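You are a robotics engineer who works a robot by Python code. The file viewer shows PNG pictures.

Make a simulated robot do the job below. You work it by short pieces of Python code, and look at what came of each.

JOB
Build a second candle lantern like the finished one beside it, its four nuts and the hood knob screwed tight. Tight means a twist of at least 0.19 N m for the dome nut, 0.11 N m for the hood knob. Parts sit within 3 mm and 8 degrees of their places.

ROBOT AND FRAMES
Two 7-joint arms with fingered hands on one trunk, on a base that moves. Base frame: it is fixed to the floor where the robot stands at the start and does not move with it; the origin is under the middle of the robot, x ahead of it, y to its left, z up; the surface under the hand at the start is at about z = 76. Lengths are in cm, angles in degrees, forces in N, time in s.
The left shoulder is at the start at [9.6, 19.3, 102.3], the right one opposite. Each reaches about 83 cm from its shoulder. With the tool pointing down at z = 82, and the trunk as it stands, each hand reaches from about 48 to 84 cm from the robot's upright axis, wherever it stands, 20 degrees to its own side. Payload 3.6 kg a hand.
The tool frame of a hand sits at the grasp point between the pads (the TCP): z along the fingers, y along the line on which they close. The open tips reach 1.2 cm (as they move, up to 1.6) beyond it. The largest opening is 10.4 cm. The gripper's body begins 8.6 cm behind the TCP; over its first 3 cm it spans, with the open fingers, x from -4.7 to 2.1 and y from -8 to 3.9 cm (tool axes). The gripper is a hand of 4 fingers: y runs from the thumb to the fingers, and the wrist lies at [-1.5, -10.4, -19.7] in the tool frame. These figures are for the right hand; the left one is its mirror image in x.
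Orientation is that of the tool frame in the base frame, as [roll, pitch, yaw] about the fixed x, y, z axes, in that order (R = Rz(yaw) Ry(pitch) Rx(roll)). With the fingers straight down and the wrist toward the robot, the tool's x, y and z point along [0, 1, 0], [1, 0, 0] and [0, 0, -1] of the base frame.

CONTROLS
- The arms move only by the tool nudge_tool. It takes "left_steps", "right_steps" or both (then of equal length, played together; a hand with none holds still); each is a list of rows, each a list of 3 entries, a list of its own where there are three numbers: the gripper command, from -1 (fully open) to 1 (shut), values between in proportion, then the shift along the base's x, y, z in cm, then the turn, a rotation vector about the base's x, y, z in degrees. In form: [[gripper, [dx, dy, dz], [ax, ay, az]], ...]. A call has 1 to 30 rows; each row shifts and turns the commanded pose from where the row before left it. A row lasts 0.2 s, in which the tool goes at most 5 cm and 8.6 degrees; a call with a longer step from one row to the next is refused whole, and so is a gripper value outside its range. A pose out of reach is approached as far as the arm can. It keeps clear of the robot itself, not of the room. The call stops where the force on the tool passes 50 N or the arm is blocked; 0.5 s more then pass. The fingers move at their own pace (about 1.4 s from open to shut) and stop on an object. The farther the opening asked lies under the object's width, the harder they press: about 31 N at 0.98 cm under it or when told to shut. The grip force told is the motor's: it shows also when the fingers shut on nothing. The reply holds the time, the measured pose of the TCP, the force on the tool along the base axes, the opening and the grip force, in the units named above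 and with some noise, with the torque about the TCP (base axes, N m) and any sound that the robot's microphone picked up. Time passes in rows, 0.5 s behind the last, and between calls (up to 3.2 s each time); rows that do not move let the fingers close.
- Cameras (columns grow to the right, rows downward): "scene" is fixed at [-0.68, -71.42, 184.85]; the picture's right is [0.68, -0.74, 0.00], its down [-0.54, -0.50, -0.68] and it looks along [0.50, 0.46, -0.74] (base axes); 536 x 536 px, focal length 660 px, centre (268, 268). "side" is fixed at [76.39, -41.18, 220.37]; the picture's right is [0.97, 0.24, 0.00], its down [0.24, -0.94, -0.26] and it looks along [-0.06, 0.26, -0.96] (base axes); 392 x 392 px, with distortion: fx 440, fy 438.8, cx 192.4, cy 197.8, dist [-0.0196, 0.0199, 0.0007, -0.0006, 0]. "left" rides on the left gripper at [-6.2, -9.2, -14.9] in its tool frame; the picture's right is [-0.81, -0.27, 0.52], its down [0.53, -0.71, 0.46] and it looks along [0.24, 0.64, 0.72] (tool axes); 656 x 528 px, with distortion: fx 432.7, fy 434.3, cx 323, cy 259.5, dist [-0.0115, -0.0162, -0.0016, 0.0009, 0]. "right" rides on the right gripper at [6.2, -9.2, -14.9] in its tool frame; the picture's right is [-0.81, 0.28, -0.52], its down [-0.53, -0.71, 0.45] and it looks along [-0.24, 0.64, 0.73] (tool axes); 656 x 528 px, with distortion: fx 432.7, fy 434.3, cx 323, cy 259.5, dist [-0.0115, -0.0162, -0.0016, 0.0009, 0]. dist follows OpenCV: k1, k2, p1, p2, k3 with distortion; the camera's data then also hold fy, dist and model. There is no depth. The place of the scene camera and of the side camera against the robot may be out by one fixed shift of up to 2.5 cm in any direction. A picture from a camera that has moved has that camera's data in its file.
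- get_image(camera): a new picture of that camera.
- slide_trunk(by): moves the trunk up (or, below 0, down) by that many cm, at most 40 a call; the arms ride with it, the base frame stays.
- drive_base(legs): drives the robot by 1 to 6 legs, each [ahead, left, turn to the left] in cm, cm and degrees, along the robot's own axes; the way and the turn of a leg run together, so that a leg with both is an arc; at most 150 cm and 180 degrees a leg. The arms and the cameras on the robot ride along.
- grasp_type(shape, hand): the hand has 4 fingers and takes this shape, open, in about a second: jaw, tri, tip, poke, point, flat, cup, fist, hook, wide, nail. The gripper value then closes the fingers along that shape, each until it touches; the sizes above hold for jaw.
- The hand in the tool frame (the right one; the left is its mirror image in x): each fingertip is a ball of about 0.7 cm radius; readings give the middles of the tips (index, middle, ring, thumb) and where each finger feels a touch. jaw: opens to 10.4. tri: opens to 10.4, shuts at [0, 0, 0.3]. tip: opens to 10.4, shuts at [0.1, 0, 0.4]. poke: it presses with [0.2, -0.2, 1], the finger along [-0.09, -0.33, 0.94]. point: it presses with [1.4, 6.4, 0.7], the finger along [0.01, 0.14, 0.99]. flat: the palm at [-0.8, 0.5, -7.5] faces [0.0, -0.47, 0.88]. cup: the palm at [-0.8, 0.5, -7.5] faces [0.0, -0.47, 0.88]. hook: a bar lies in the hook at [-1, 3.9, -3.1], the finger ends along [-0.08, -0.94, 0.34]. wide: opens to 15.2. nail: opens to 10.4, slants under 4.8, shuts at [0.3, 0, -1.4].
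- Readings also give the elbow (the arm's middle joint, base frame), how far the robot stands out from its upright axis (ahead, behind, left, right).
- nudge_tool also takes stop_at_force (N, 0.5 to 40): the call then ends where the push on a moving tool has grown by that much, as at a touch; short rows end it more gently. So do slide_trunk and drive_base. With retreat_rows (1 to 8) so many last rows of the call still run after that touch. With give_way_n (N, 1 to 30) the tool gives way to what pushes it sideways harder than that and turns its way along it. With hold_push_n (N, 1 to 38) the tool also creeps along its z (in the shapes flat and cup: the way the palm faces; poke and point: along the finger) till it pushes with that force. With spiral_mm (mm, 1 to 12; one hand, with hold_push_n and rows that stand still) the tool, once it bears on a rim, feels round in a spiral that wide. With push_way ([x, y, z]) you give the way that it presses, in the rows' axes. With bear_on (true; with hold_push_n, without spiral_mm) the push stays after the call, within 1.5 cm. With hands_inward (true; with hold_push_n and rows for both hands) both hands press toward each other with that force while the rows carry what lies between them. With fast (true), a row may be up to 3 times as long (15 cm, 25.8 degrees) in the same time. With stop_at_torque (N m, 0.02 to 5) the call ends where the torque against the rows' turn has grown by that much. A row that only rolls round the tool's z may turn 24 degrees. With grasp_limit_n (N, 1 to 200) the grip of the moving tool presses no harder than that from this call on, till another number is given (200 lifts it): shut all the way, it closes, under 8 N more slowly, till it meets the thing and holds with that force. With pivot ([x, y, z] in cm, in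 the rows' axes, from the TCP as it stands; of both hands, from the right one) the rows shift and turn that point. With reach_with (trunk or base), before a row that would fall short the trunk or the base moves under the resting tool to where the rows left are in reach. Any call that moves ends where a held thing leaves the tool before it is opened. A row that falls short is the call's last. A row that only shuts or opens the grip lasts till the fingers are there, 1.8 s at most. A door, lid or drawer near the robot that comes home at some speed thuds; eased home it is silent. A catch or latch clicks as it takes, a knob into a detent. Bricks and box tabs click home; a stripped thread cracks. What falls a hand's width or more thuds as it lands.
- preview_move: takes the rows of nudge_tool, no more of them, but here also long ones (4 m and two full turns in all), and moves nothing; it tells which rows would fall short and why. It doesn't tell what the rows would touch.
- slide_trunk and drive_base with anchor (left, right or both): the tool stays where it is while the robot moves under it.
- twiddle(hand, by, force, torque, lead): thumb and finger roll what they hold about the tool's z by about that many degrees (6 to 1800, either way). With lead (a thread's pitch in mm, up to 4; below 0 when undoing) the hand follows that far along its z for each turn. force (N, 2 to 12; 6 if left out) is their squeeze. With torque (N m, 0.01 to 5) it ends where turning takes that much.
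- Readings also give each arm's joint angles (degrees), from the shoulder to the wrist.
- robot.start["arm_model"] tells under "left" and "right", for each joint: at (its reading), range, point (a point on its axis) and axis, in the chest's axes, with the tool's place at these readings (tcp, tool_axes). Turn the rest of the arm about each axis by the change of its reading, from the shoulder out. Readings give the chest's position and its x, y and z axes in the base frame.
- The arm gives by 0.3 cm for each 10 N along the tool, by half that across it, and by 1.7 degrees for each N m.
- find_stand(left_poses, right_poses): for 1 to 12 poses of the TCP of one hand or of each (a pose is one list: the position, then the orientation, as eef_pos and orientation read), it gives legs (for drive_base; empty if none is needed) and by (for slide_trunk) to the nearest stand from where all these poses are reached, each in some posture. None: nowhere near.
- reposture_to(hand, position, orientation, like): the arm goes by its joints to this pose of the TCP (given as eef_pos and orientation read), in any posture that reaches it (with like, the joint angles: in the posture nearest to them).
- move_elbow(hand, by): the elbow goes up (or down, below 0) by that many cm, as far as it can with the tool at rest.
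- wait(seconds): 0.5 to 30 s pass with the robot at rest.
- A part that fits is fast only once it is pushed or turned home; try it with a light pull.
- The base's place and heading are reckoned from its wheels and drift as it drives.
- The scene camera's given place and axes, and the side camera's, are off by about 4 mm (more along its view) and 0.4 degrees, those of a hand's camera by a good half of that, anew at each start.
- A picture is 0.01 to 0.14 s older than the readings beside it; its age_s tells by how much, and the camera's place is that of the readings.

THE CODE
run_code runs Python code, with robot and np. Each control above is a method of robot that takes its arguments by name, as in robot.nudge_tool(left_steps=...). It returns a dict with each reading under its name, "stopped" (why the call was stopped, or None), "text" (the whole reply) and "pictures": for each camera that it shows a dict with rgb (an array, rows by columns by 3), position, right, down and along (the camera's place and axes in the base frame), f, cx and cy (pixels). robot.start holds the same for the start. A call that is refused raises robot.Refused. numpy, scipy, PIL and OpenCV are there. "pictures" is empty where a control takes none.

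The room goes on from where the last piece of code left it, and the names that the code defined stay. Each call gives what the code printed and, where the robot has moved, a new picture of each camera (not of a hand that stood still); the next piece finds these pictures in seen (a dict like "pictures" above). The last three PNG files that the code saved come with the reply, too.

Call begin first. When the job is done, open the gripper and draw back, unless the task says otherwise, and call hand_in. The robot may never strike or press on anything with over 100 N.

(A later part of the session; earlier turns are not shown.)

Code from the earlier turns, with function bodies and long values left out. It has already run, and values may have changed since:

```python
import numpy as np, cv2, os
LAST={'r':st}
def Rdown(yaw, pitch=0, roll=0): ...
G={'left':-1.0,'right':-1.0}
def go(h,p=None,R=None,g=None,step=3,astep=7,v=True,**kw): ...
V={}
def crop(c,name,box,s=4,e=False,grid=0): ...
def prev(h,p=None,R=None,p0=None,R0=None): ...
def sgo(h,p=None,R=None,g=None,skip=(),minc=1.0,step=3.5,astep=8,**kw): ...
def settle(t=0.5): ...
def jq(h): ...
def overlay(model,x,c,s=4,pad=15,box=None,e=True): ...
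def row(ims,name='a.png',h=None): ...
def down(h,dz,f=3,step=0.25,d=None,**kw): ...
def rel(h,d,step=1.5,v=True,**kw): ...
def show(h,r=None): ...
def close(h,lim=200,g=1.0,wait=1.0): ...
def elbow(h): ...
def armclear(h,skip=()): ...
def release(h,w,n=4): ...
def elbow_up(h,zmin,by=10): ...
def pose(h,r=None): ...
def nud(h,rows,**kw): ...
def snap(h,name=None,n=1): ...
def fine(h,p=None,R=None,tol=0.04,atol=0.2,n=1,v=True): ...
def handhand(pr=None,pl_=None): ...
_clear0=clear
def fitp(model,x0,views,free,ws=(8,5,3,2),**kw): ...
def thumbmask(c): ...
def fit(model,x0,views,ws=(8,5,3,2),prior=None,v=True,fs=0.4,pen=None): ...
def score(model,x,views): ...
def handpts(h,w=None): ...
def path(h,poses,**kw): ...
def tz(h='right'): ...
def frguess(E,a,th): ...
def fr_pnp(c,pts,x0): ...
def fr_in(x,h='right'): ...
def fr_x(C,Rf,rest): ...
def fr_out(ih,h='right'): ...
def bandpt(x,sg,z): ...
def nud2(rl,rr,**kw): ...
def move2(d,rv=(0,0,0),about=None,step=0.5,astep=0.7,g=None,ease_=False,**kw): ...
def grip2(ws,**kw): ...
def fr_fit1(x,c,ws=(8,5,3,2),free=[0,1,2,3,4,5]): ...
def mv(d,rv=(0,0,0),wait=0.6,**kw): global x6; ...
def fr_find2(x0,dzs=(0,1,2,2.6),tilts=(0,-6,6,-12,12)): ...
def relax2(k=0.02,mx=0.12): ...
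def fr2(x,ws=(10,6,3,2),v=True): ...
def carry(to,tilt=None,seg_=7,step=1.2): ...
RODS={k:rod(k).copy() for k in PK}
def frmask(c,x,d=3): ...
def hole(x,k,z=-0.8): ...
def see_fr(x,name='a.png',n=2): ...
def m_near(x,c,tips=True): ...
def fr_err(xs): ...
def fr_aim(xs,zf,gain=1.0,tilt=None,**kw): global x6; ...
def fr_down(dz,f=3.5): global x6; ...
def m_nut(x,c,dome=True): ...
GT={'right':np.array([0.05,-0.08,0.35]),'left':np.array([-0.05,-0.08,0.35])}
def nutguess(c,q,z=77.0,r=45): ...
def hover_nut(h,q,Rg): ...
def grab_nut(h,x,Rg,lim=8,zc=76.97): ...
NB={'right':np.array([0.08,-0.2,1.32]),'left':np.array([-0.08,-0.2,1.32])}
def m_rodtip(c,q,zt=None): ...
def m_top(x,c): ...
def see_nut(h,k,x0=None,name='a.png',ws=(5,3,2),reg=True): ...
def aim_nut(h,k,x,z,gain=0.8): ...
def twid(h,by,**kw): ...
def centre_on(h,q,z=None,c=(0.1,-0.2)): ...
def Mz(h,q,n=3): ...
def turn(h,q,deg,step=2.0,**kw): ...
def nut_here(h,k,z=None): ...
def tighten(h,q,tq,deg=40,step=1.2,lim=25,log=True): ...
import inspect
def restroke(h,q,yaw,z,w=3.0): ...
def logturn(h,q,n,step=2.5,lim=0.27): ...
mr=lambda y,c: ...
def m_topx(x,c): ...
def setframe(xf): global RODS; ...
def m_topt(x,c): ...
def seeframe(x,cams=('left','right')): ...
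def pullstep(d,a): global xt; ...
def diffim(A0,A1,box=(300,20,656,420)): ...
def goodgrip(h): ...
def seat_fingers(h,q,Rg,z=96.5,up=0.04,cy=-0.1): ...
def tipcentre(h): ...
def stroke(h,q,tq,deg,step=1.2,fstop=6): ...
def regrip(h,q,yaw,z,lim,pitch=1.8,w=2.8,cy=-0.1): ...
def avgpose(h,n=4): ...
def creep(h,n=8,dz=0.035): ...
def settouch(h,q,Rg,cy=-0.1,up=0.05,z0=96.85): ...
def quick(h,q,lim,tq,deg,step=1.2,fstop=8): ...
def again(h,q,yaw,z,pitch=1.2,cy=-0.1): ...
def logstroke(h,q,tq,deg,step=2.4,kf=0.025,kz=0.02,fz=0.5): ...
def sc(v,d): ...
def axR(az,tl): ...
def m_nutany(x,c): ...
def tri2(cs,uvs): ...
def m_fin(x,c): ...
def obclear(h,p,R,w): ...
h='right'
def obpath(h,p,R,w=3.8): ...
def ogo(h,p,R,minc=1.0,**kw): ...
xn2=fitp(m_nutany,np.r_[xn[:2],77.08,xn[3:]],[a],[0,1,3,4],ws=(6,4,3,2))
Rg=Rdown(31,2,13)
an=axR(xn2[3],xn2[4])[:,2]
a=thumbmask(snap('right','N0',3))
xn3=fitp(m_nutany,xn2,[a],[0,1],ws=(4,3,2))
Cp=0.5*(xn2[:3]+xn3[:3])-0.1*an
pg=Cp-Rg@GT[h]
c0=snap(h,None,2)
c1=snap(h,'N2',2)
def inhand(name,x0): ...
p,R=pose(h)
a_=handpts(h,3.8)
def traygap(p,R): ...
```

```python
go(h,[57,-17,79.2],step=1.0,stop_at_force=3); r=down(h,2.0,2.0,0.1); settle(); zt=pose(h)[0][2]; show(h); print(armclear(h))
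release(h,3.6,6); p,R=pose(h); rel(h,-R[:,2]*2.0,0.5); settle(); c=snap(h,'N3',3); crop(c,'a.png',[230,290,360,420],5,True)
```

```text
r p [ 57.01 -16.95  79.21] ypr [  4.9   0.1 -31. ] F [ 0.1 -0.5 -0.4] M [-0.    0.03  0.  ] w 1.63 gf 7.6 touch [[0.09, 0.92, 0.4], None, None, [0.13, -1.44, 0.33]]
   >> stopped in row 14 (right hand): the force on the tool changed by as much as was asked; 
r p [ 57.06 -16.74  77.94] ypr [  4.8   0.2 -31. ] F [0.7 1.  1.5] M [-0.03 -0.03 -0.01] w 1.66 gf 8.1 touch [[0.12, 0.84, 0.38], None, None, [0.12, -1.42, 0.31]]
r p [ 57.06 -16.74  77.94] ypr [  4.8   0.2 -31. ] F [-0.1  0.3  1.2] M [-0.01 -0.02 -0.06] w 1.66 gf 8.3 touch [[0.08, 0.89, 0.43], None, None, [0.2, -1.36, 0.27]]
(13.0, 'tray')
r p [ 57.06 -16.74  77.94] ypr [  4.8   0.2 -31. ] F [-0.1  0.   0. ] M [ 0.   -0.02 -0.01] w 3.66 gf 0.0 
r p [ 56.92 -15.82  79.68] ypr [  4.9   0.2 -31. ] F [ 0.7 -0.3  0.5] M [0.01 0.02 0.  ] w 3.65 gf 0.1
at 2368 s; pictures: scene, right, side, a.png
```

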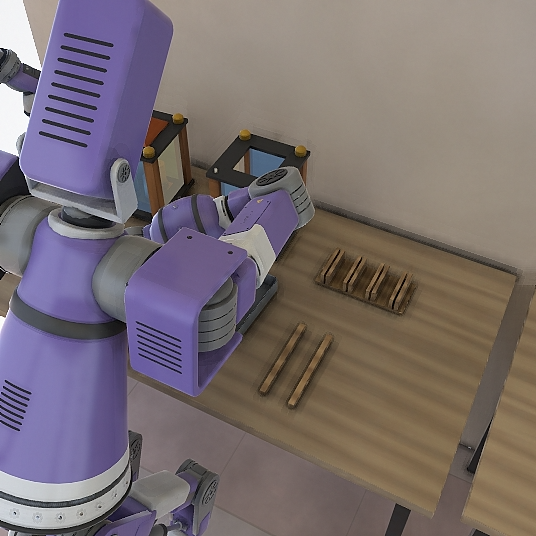

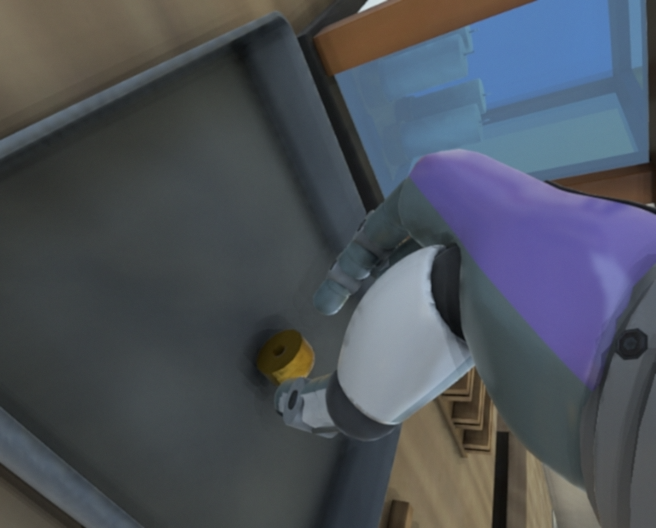

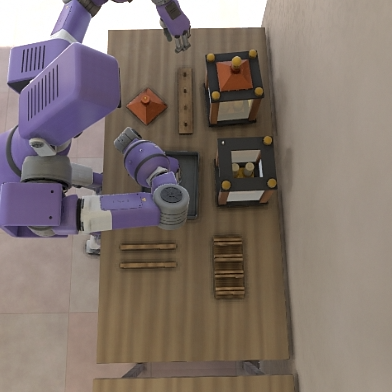

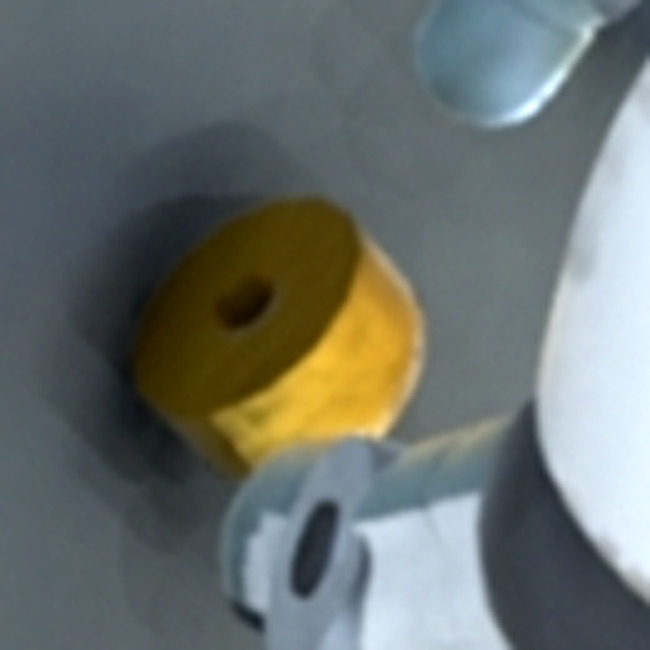

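```python
Rg=Rdown(5,0,35); C0=np.array([56.9,-16.85,77.65])
go(h,[57,-16.8,81.5],Rdown(5,0,0),step=1.5,astep=6); go(h,C0-Rg@GT[h]-Rg[:,2]*3,Rg,step=1.5,astep=6); print(jq(h),elbow(h),armclear(h)); settle()
c2=thumbmask(snap(h,'N4',3)); c1=thumbmask(V['N3'])
xs=fitp(m_nutany,np.r_[C0,-85,90],[c1],[0,1,3],ws=(8,5,3,2))
xs=fit(m_nutany,xs,[c1,c2],ws=(5,3,2),prior=[1,1,.3,30,5])
row([overlay(m_nutany,xs,c,6,20) for c in(c1,c2)],'a.png')
```

```text
r p [ 56.99 -16.79  81.48] ypr [ 5.1 -0.  -0. ] F [0.6 0.2 0.7] M [-0.   -0.01 -0.02] w 3.65 gf 0.1 
r p [ 57.14 -18.84  80.37] ypr [ 5.1 -0.  34.9] F [ 0.7 -0.3  0.3] M [ 0.01  0.01 -0.01] w 3.65 gf 0.2 
[ 101.9   56.3 -119.6  136.2   -3.3  -45.4  127.6] [ 45.95 -58.34 107.92] (14.9, 'tray')
fit [ 56.69 -16.68 -88.62] inliers ['25/36'] med 0.58
fit [ 56.82 -16.8   77.62 -87.05  84.47] inliers ['29/37', '17/19'] med 0.25
at 2372 s; pictures: scene, right, side, a.png
```

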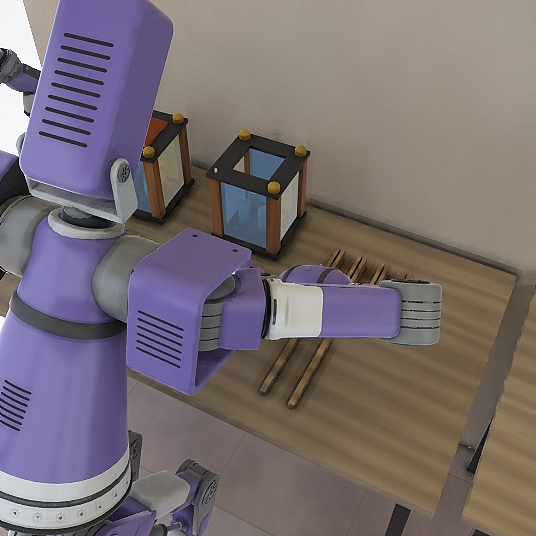

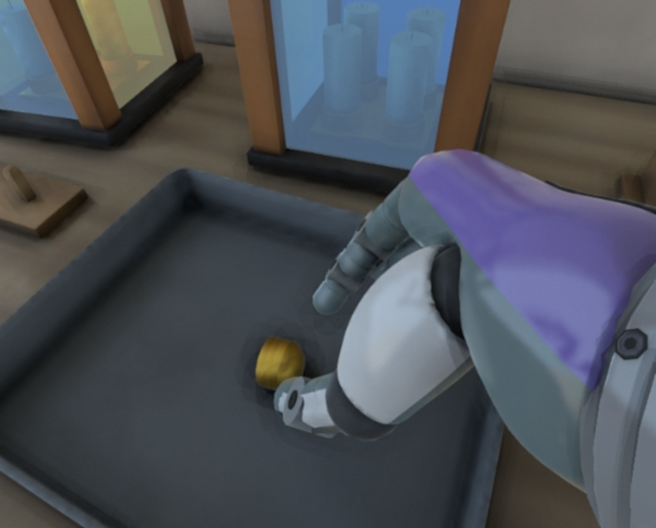

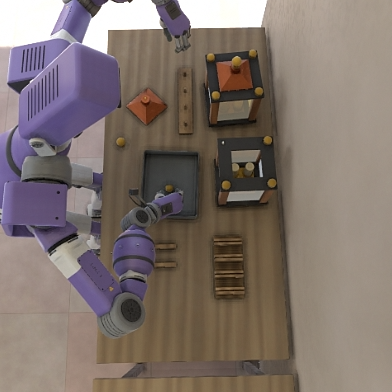

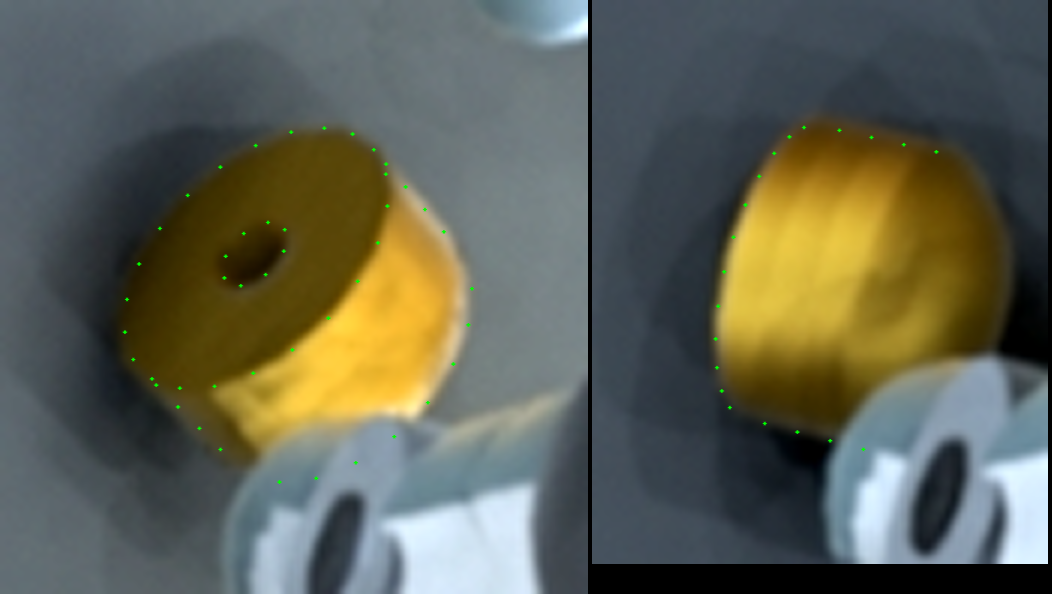

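```python
Rg=Rdown(3,0,35); Cp=np.array([56.82,-16.7,77.66]); pg=Cp-Rg@GT[h]
fine(h,pg-Rg[:,2]*2,Rg,v=False); go(h,pg,Rg,step=0.2,stop_at_force=2.5)
close(h,8); print(LAST['r']['right_fingertips']); c0=snap(h,None,2)
rel(h,[0,0,2.2],0.4); settle(); show(h); c1=snap(h,'N2',2)
row([crop(c,None,[250,280,380,420],4,True) for c in(c0,c1)],'a.png')
```

```text
r p [ 56.92 -16.95  77.95] ypr [ 3.  -0.1 35. ] F [ 0.3  0.1 -0.4] M [ 0.01 -0.02  0.04] w 3.65 gf 0.0 
r p [ 56.92 -16.95  77.95] ypr [ 3.  -0.1 35. ] F [-0.   0.   0.2] M [-0.   -0.04 -0.02] w 1.95 gf 7.8 touch [[0.11, 1.19, 0.39], None, None, [-0.04, -1.09, 0.3]]
[[0.06, 1.71, 0.41], [-0.86, -0.31, -5.85], [-2.5, -0.62, -6.45], [0.02, -1.6, 0.31]]
r p [ 56.86 -16.97  80.13] ypr [ 3.  -0.1 35. ] F [-0.7  0.2 -0.1] M [-0.03 -0.02  0.02] w 1.95 gf 8.0 touch [[0.02, 1.11, 0.36], None, None, [-0.06, -1.08, 0.25]]
r p [ 56.86 -16.97  80.13] ypr [ 3.  -0.1 35. ] F [ 0.2  0.  -0.5] M [ 0.01  0.01 -0.01] w 1.95 gf 8.4 touch [[-0.02, 1.17, 0.41], None, None, [-0.03, -1.03, 0.32]]
at 2380 s; pictures: scene, right, side, a.png
```

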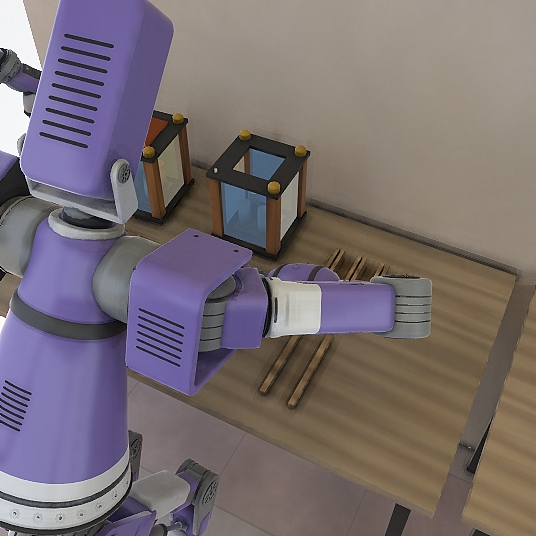

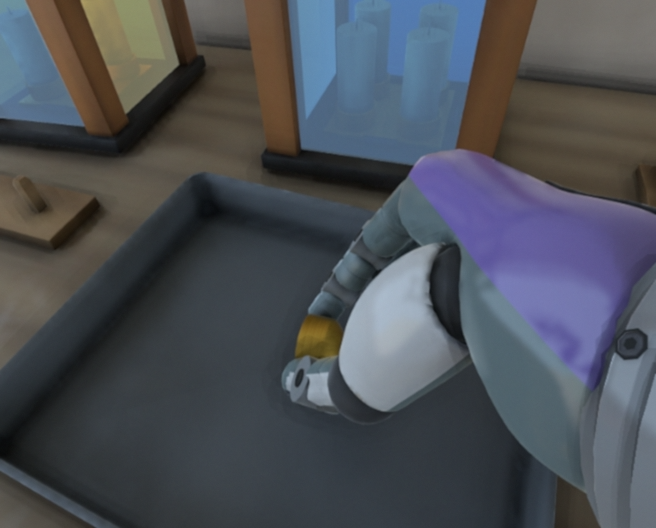

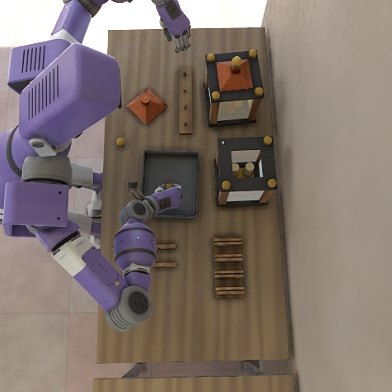

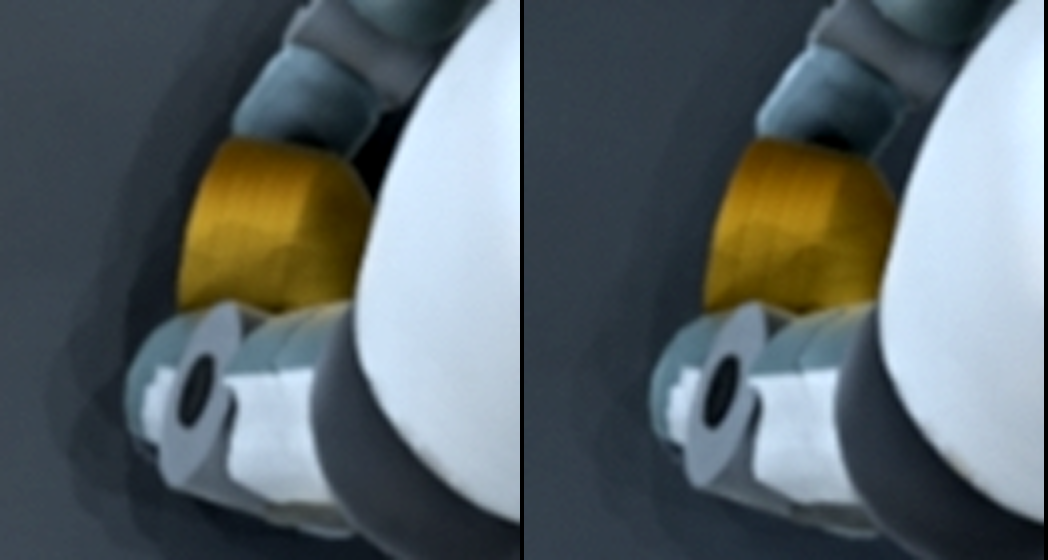

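```python
Rg=Rdown(3,0,-40); print(prev(h,np.array([57,-16.5,79.5]),Rg)[:60])
go(h,[57,-16.5,80.0],Rdown(3,0,0),step=1,astep=5); go(h,[57,-16.5,79.3],Rg,step=1,astep=5); print(jq(h),armclear(h))
r=down(h,2.2,2.0,0.1); settle(); show(h)
release(h,3.8,6); p,R=pose(h); rel(h,[0,0,3],0.6); Rg=Rdown(20); go(h,[57,-16.5,82],Rg,step=1.5,astep=6); settle(); c=snap(h,'N3',3); crop(c,'a.png',[200,290,360,450],4,True)
```

```text
every row is in reach
right fingertips at the last pose, as 
r p [ 56.96 -16.52  79.99] ypr [ 3.   0.  -0.1] F [-0.2 -0.9 -0.5] M [ 0.01 -0.01  0.01] w 1.95 gf 8.1 touch [[0.04, 1.11, 0.4], None, None, [-0.04, -1.11, 0.28]]
r p [ 57.   -16.52  79.31] ypr [  3.  -0. -40.] F [ 0.4 -0.2 -1.1] M [-0.02  0.04 -0.01] w 1.95 gf 8.0 touch [[0.01, 1.16, 0.44], None, None, [-0.16, -1.1, 0.35]]
[ 109.8   -5.2 -121.5  110.6   51.9 -115.5  106.4] (12.8, 'tray')
   >> stopped in row 21 (right hand): the force on the tool changed by as much as was asked; 
r p [ 57.  -16.5  77.6] ypr [  3.   -0.2 -39.8] F [-0.6  0.1  0.3] M [0.   0.01 0.01] w 1.95 gf 8.1 touch [[0.03, 1.3, 0.4], None, None, [-0.01, -1.25, 0.44]]
r p [ 57.  -16.5  77.6] ypr [  3.   -0.2 -39.8] F [-0.4 -0.2  0.6] M [ 0.02  0.01 -0.03] w 1.95 gf 8.4 touch [[0.01, 1.3, 0.38], None, None, [0.06, -1.21, 0.35]]
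r p [ 57.  -16.5  77.6] ypr [  3.   -0.2 -39.8] F [0.1 0.1 0.5] M [-0.02  0.01  0.  ] w 3.91 gf 0.0 
r p [ 56.98 -16.49  80.53] ypr [  3.   -0.1 -39.8] F [-0.8 -0.3  0.4] M [ 0.01 -0.01 -0.01] w 3.88 gf 0.1 
r p [ 56.94 -16.48  82.  ] ypr [20.  -0.  -0.1] F [0.2 0.3 0.6] M [ 0.    0.04 -0.01] w 3.88 gf 0.0
at 2396 s; pictures: scene, right, side, a.png
```

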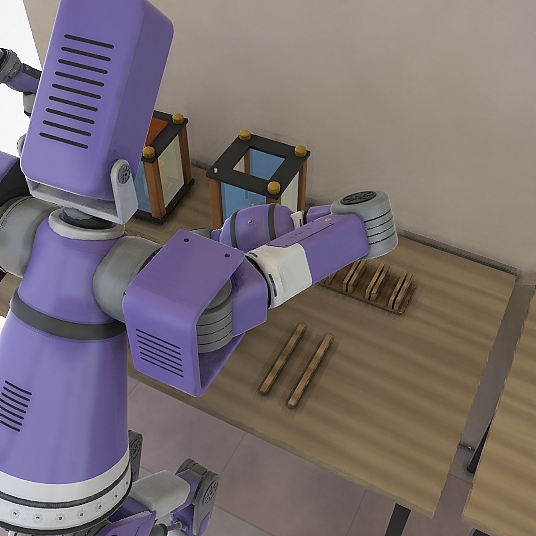

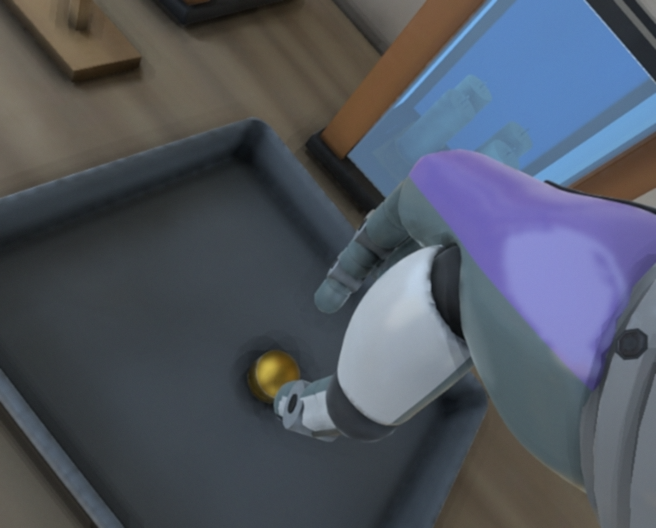

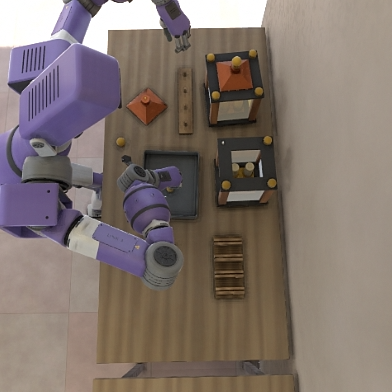

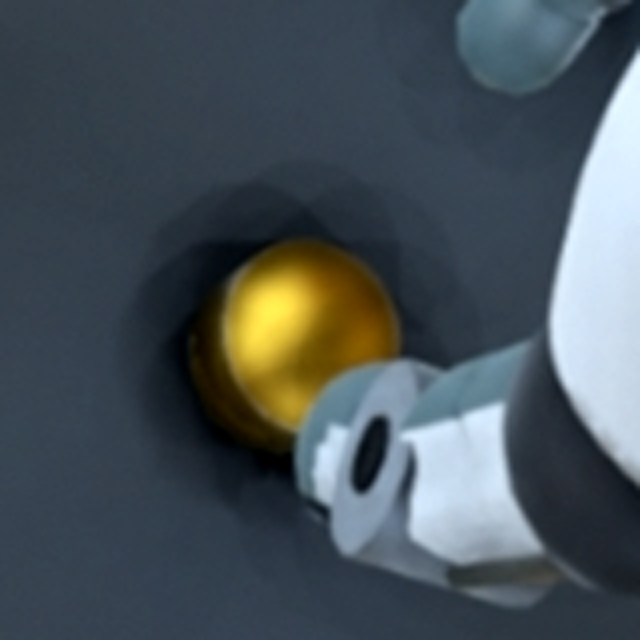

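```python
o='left'; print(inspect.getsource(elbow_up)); print(elbow(o))
sgo(o,[70,8,107],Rdown(-50,4)); print(jq(o),elbow(o),armclear(o))
elbow_up(o); print(jq(o),elbow(o),armclear(o))
sgo(o,[80,1,105],Rdown(-55,8)); print(jq(o),elbow(o),armclear(o))
```

```text
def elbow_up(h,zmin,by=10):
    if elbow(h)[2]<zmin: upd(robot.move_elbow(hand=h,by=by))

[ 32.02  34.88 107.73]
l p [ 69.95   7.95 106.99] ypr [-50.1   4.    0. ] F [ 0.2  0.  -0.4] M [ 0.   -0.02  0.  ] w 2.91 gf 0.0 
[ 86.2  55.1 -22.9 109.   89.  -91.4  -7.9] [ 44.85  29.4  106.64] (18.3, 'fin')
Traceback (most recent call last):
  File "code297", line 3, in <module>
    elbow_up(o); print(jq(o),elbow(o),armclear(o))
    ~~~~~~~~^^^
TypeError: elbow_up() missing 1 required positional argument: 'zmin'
at 2397 s; pictures: scene, left, side
```

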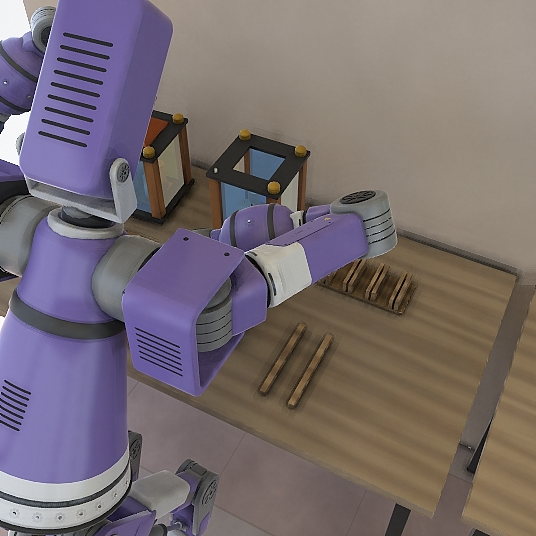

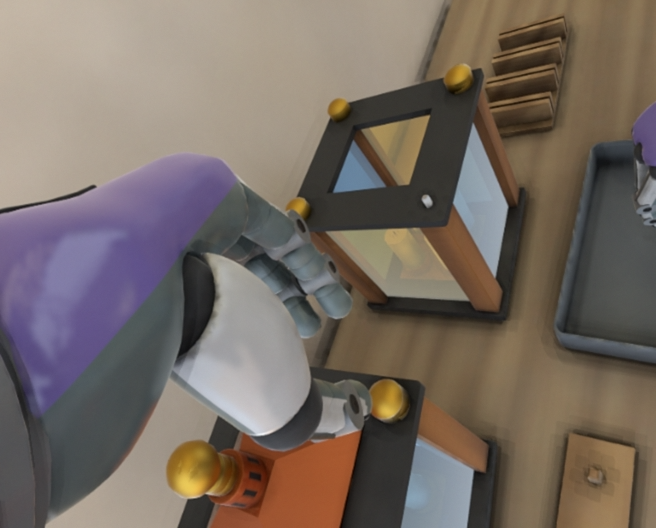

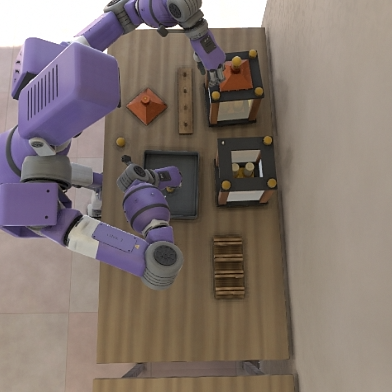

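```python
elbow_up(o,118,12); print(jq(o),elbow(o),armclear(o))
sgo(o,[82.8,0.4,102.3],Rdown(-62,4),step=2.5); print(jq(o),elbow(o),armclear(o))
h='right'; c=thumbmask(V['N3']); g=nutguess(c,[57,-16.7],77.5); xn=fitp(m_nut,np.r_[g[:2],76.5,0,0],[c],[0,1],ws=(8,5,3,2))
go(h,np.r_[xn[:2],79.9]-Rg@GT[h],Rg,step=1); settle(); c=thumbmask(snap(h,'U1',2)); xn=fitp(m_nut,xn,[c],[0,1],ws=(5,3,2)); row([overlay(m_nut,xn,c,4,30)],'a.png')
fine(h,np.r_[xn[:2],78.6]-Rg@GT[h],Rg,v=False)
r=go(h,np.r_[xn[:2],77.1]-Rg@GT[h],Rg,step=0.1,stop_at_force=2.0); settle(); show(h)
close(h,7); print(LAST['r']['right_fingertips']); rel(h,[0,0,2],0.5); settle(); show(h)
```

```text
[131.8  71.2 -85.5 109.1 107.5 -64.1 -12. ] [ 39.99  32.73 118.18] (21.1, 'finknob')
l p [ 82.84   0.43 102.31] ypr [-62.   4.   0.] F [-0.2  0.4 -0.3] M [-0.   -0.04 -0.02] w 2.91 gf 0.1 
[125.4  42.4 -87.7  72.6 115.  -62.6 -35.9] [ 52.48  23.75 117.64] (10.0, 'finknob')
fit [ 57.05 -16.87] inliers ['23/25'] med 0.31
r p [ 57.17 -16.87  80.22] ypr [20.   0.  -0.1] F [ 0.4 -0.2  0.2] M [-0.03  0.01  0.02] w 3.88 gf 0.1 
fit [ 57.   -16.89] inliers ['23/25'] med 0.36
r p [ 57.12 -16.92  77.49] ypr [20.  0.  0.] F [-0.2  0.1  1.4] M [-0.02 -0.05  0.02] w 3.88 gf 0.0 touch [[0.31, 2.82, 1.2], None, None, None]
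r p [ 57.12 -16.92  77.49] ypr [20.  0.  0.] F [ 0.1 -0.2  0.5] M [-0.01 -0.02  0.02] w 3.88 gf 0.0 touch [[0.32, 2.85, 1.23], None, None, None]
r p [ 57.12 -16.92  77.49] ypr [20.  0.  0.] F [0.1 0.3 1.6] M [ 0.02 -0.03  0.06] w 2.03 gf 3.6 touch [[0.19, 1.39, 0.65], None, None, [-0.04, -1.31, 0.23]]
[[0.05, 1.62, 0.38], [-0.87, -0.36, -5.3], [-2.49, -0.74, -6.18], [-0.03, -1.86, 0.35]]
r p [ 57.15 -16.96  79.5 ] ypr [20.  -0.   0.1] F [ 0.8 -0.2 -0.5] M [-0.02 -0.03 -0.03] w 2.06 gf 3.1 touch [[0.14, 1.21, 0.29], None, None, [-0.04, -1.27, 0.37]]
r p [ 57.15 -16.96  79.5 ] ypr [20.  -0.   0.1] F [ 0.1 -0.1 -0.3] M [0.   0.   0.04] w 2.06 gf 2.5 touch [[0.09, 1.23, 0.25], None, None, [0.04, -1.31, 0.4]]
at 2411 s; pictures: scene, right, left, side, a.png
```

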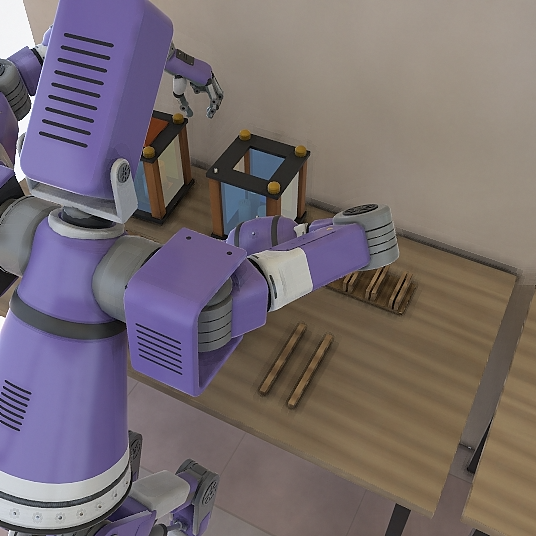

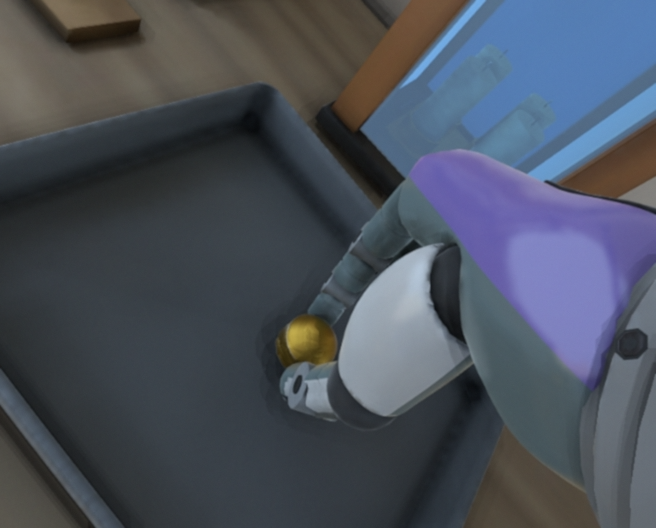

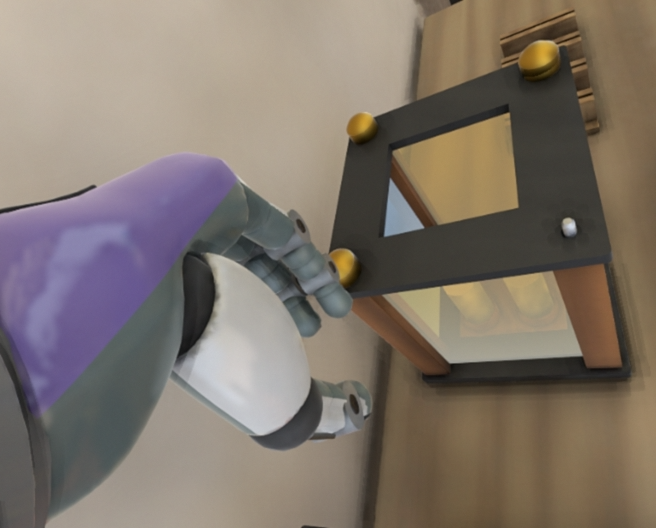

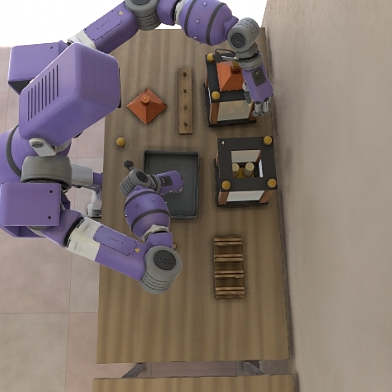

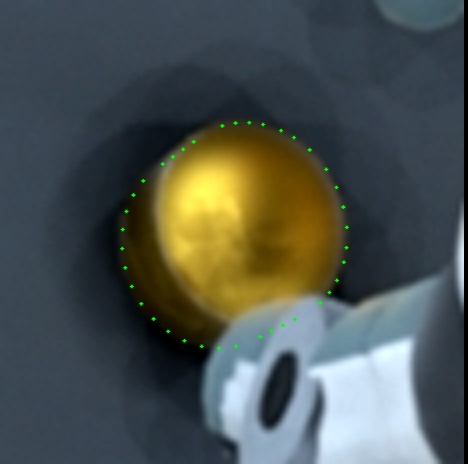

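```python
close(h,8); c0=snap(h,None,2)
for i in range(3): settle(2); show(h)
c1=snap(h,None,2); row([crop(c,None,[250,280,380,420],4,True) for c in(c0,c1)],'a.png'); print(LAST['r']['right_fingertips'])
```

```text
r p [ 57.15 -16.96  79.5 ] ypr [20.  -0.   0.1] F [-0.1  0.3 -0.6] M [ 0.    0.   -0.01] w 2.02 gf 3.3 touch [[0.05, 1.17, 0.31], None, None, [0.02, -1.23, 0.27]]
r p [ 57.15 -16.96  79.5 ] ypr [20.  -0.   0.1] F [-0.   0.1 -0.8] M [ 0.01  0.02 -0.03] w 2.02 gf 3.4 touch [[0.06, 1.22, 0.32], None, None, [0.01, -1.27, 0.29]]
r p [ 57.15 -16.96  79.5 ] ypr [20.  -0.   0.1] F [ 0.1  0.1 -0.5] M [-0.02  0.01  0.08] w 2.02 gf 4.1 touch [[-0.01, 1.19, 0.29], None, None, [0.01, -1.29, 0.28]]
r p [ 57.15 -16.96  79.5 ] ypr [20.  -0.   0.1] F [-0.1  0.  -0.4] M [0.01 0.02 0.02] w 2.33 gf 3.6 touch [[0.03, 1.05, 0.26], None, None, [0.02, -1.24, 0.18]]
[[-0.01, 1.62, 0.31], [-0.83, -0.3, -5.43], [-2.46, -0.59, -6.24], [-0.03, -1.86, 0.35]]
at 2418 s; pictures: scene, side, a.png
```

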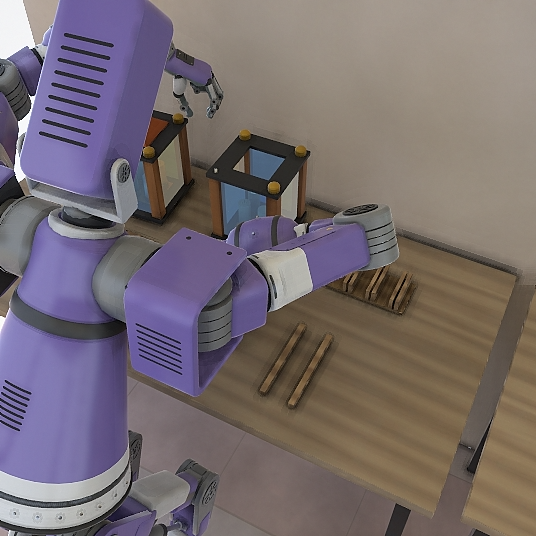

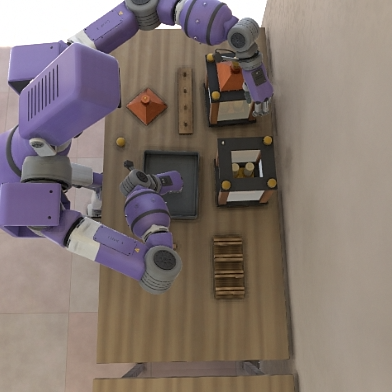

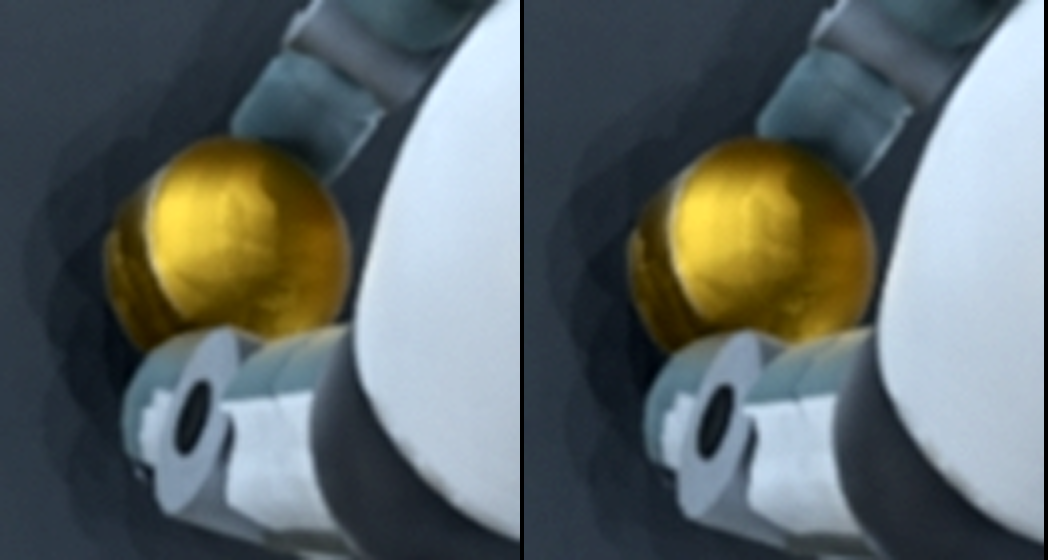

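```python
k='FL'; RODS[k]=np.array([74.17,-8.28]); Rg=Rdown(40); NB['right']=np.array([0.05,-0.1,1.25]); pt=np.r_[RODS[k],98.2]-Rg@NB[h]
sgo(h,[58,-16,84],Rdown(20),step=1.5,skip=('tray',)); sgo(h,[62,-14,99.5],Rdown(32),step=2); print(jq(h),elbow(h),handhand())
sgo(h,pt+[-3,-1.5,0.5],Rg,step=1.5); sgo(h,pt,Rg,skip=('rFL',),step=1.0,astep=4); print(jq(h),elbow(h),armclear(h),handhand()); settle()
x=see_nut(h,k,ws=(8,5,3,2))
```

```text
r p [ 58.   -16.03  84.02] ypr [20.  0.  0.] F [-0.2  0.1 -0.2] M [-0.   -0.01  0.02] w 2.3 gf 2.9 touch [[0.14, 1.07, 0.31], None, None, [0.03, -1.26, 0.2]]
r p [ 62.   -13.97  99.49] ypr [32.1  0.  -0. ] F [ 0.6  0.3 -0.6] M [0.   0.   0.01] w 2.3 gf 3.2 touch [[0.12, 1.09, 0.31], None, None, [-0.02, -1.28, 0.18]]
[ 141.5   34.5 -102.8  132.5   66.9  -64.1   75.1] [ 53.55 -49.34 124.42] 18.4
r p [71.3  -9.75 99.96] ypr [40. -0. -0.] F [-0.3 -0.2 -0.2] M [ 0.01 -0.    0.  ] w 2.3 gf 3.4 touch [[0.08, 1.06, 0.35], None, None, [-0.01, -1.34, 0.2]]
r p [74.28 -8.23 99.44] ypr [40. -0. -0.] F [-0.4 -0.2 -0.6] M [ 0.   -0.03  0.02] w 2.04 gf 4.0 touch [[0.15, 1.24, 0.3], None, None, [0.03, -1.25, 0.28]]
[ 135.7   21.8 -102.3   98.7   78.6  -52.9   44.7] [ 56.98 -43.02 122.46] (20.4, 'lan') 5.0
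   nut off [0.13 0.08] bottom above frame 2.87 tilt [-3.2  1.1] sc 18 23 in hand [0.01 0.03 1.37]
at 2425 s; pictures: scene, right, side, a.png
```

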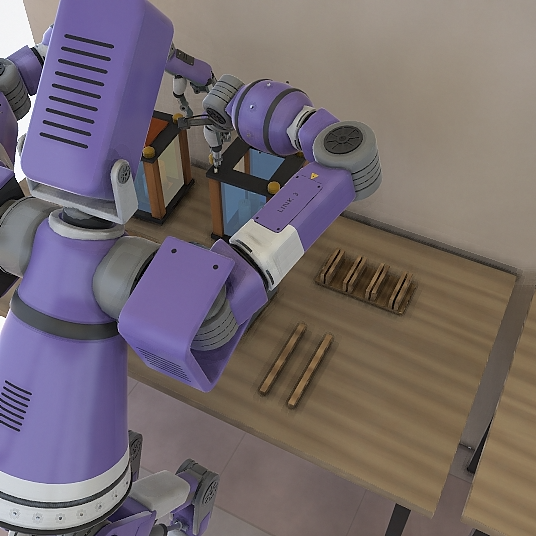

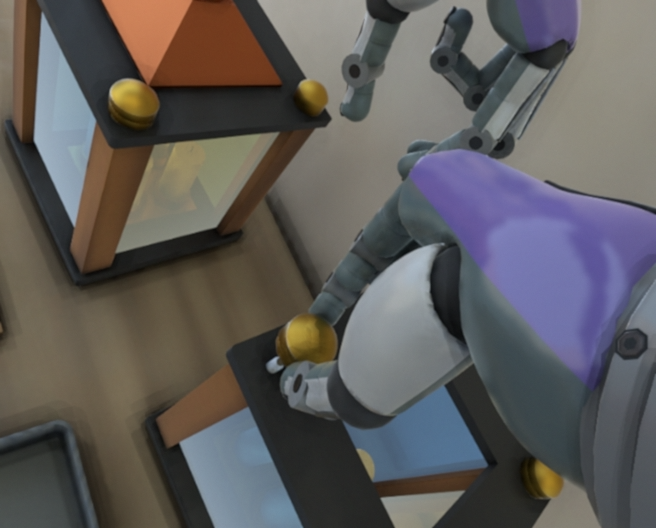

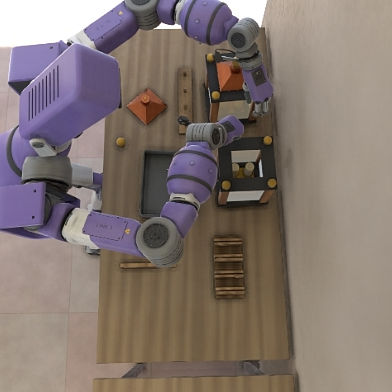

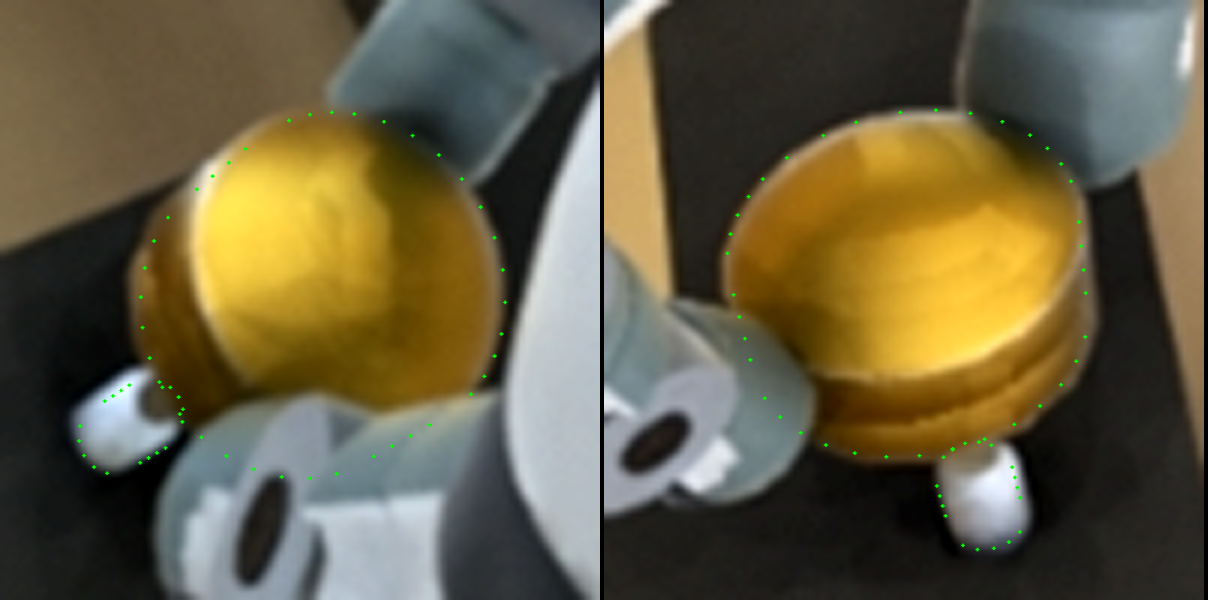

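```python
y=fit(mr,RODS[k],['U2','U3'],ws=(4,3,2)); RODS[k]=0.5*(RODS[k]+y)
x=aim_nut(h,k,x,97.0,0.6); show(h)
y=fit(mr,RODS[k],['U3'],ws=(4,3,2),prior=[.1,.1])
x=aim_nut(h,k,x,96.5,0.4); show(h)
```

```text
fit [74.14 -8.26] inliers ['12/17', '15/18'] med 0.49
   nut off [-0.08 -0.02] bottom above frame 1.84 tilt [1.7 2.4] sc 12 27 in hand [ 0.05 -0.04  1.35]
r p [74.18 -8.32 98.39] ypr [40.  -1.   1.8] F [-0.2  0.  -0.7] M [ 0.03 -0.03 -0.02] w 2.23 gf 3.7 touch [[0.12, 1.19, 0.28], None, None, [0.02, -1.19, 0.35]]
fit [74.21 -8.3 ] inliers ['12/17'] med 0.49
   nut off [-0.01 -0.02] bottom above frame 1.37 tilt [2.1 0.1] sc 15 26 in hand [ 0.08 -0.06  1.36]
r p [74.27 -8.35 97.93] ypr [40.   0.1  2.1] F [ 0.1 -0.1 -0.6] M [0.01 0.01 0.  ] w 2.23 gf 3.9 touch [[0.1, 1.16, 0.24], None, None, [0.04, -1.22, 0.34]]
at 2428 s; pictures: scene, right, side, a.png
```

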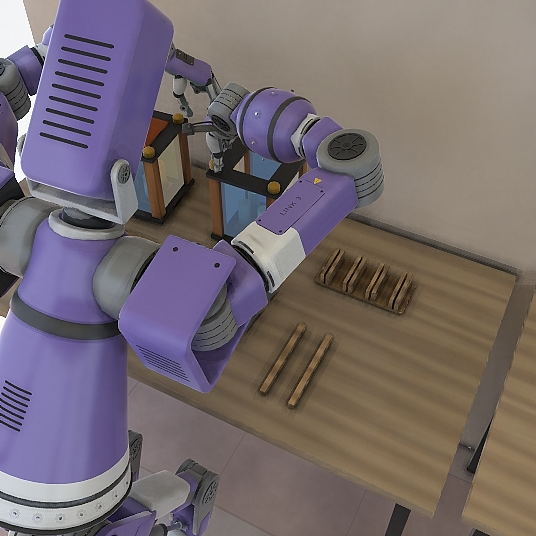

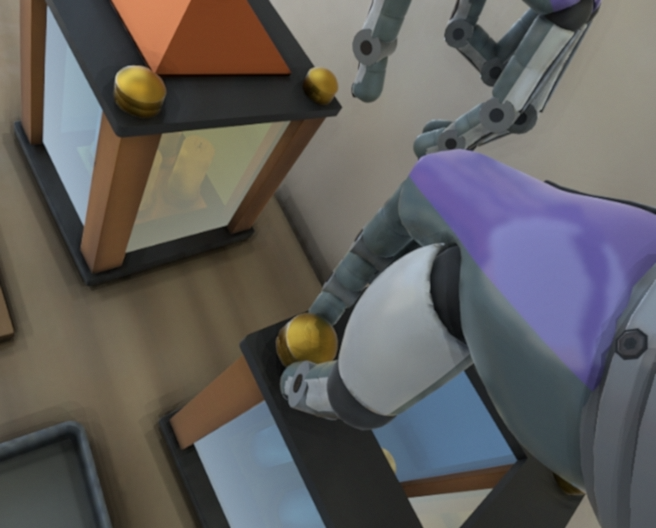

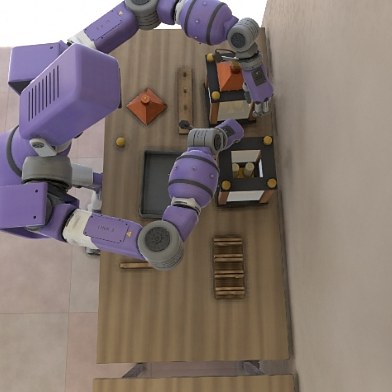

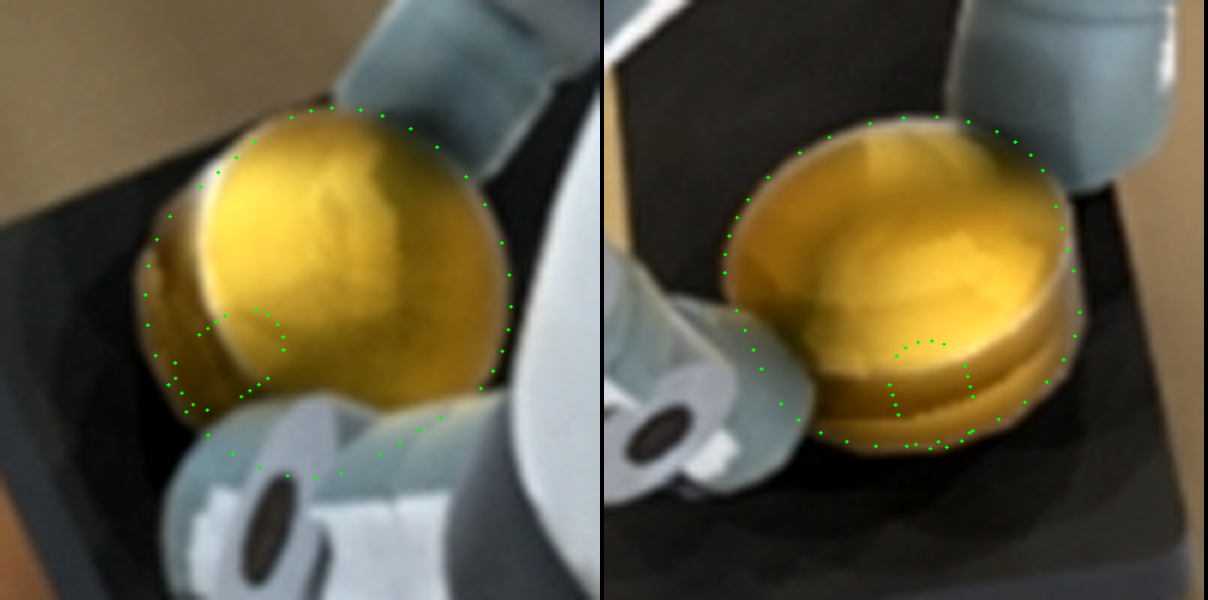

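```python
p,R=pose(h); b_=np.array([0.06,-0.05,1.35]); B=p+R@b_; Ru=Rdown(40,0.3,0.5); fine(h,B-Ru@b_,Ru); x=see_nut(h,k,name=None)
d=np.clip(RODS[k]-x[:2],-0.1,0.1)*0.7; nud(h,[[G[h],[d[0],d[1],0],[0,0,0]]])
r=down(h,1.2,2.0,0.08); settle(); x=see_nut(h,k); show(h)
```

```text
r p [74.21 -8.32 97.93] ypr [40.   0.3  0.5] F [-0.1 -0.2 -1.1] M [-0.01  0.    0.03] w 2.23 gf 3.2 touch [[0.11, 1.19, 0.3], None, None, [-0.02, -1.17, 0.34]]
   nut off [0.01 0.05] bottom above frame 1.32 tilt [-1.1  0.4] sc 15 24 in hand [0.09 0.02 1.41]
   >> stopped in row 15 (right hand): the force on the tool changed by as much as was asked; 
r p [74.26 -8.43 96.83] ypr [39.9  0.3  0.6] F [ 0.6 -0.7  0.2] M [0.01 0.01 0.01] w 2.22 gf 3.3 touch [[0.13, 1.2, 0.29], None, None, [-0.01, -1.18, 0.31]]
   nut off [ 0.02 -0.04] bottom above frame 0.4 tilt [-2.6  0.4] sc 14 25 in hand [0.13 0.01 1.23]
r p [74.26 -8.43 96.83] ypr [39.9  0.3  0.6] F [ 0.  -0.7  0.2] M [-0.    0.03 -0.03] w 2.22 gf 3.2 touch [[0.25, 1.25, 0.26], None, None, [-0.05, -1.22, 0.31]]
at 2433 s; pictures: scene, right, side, a.png
```

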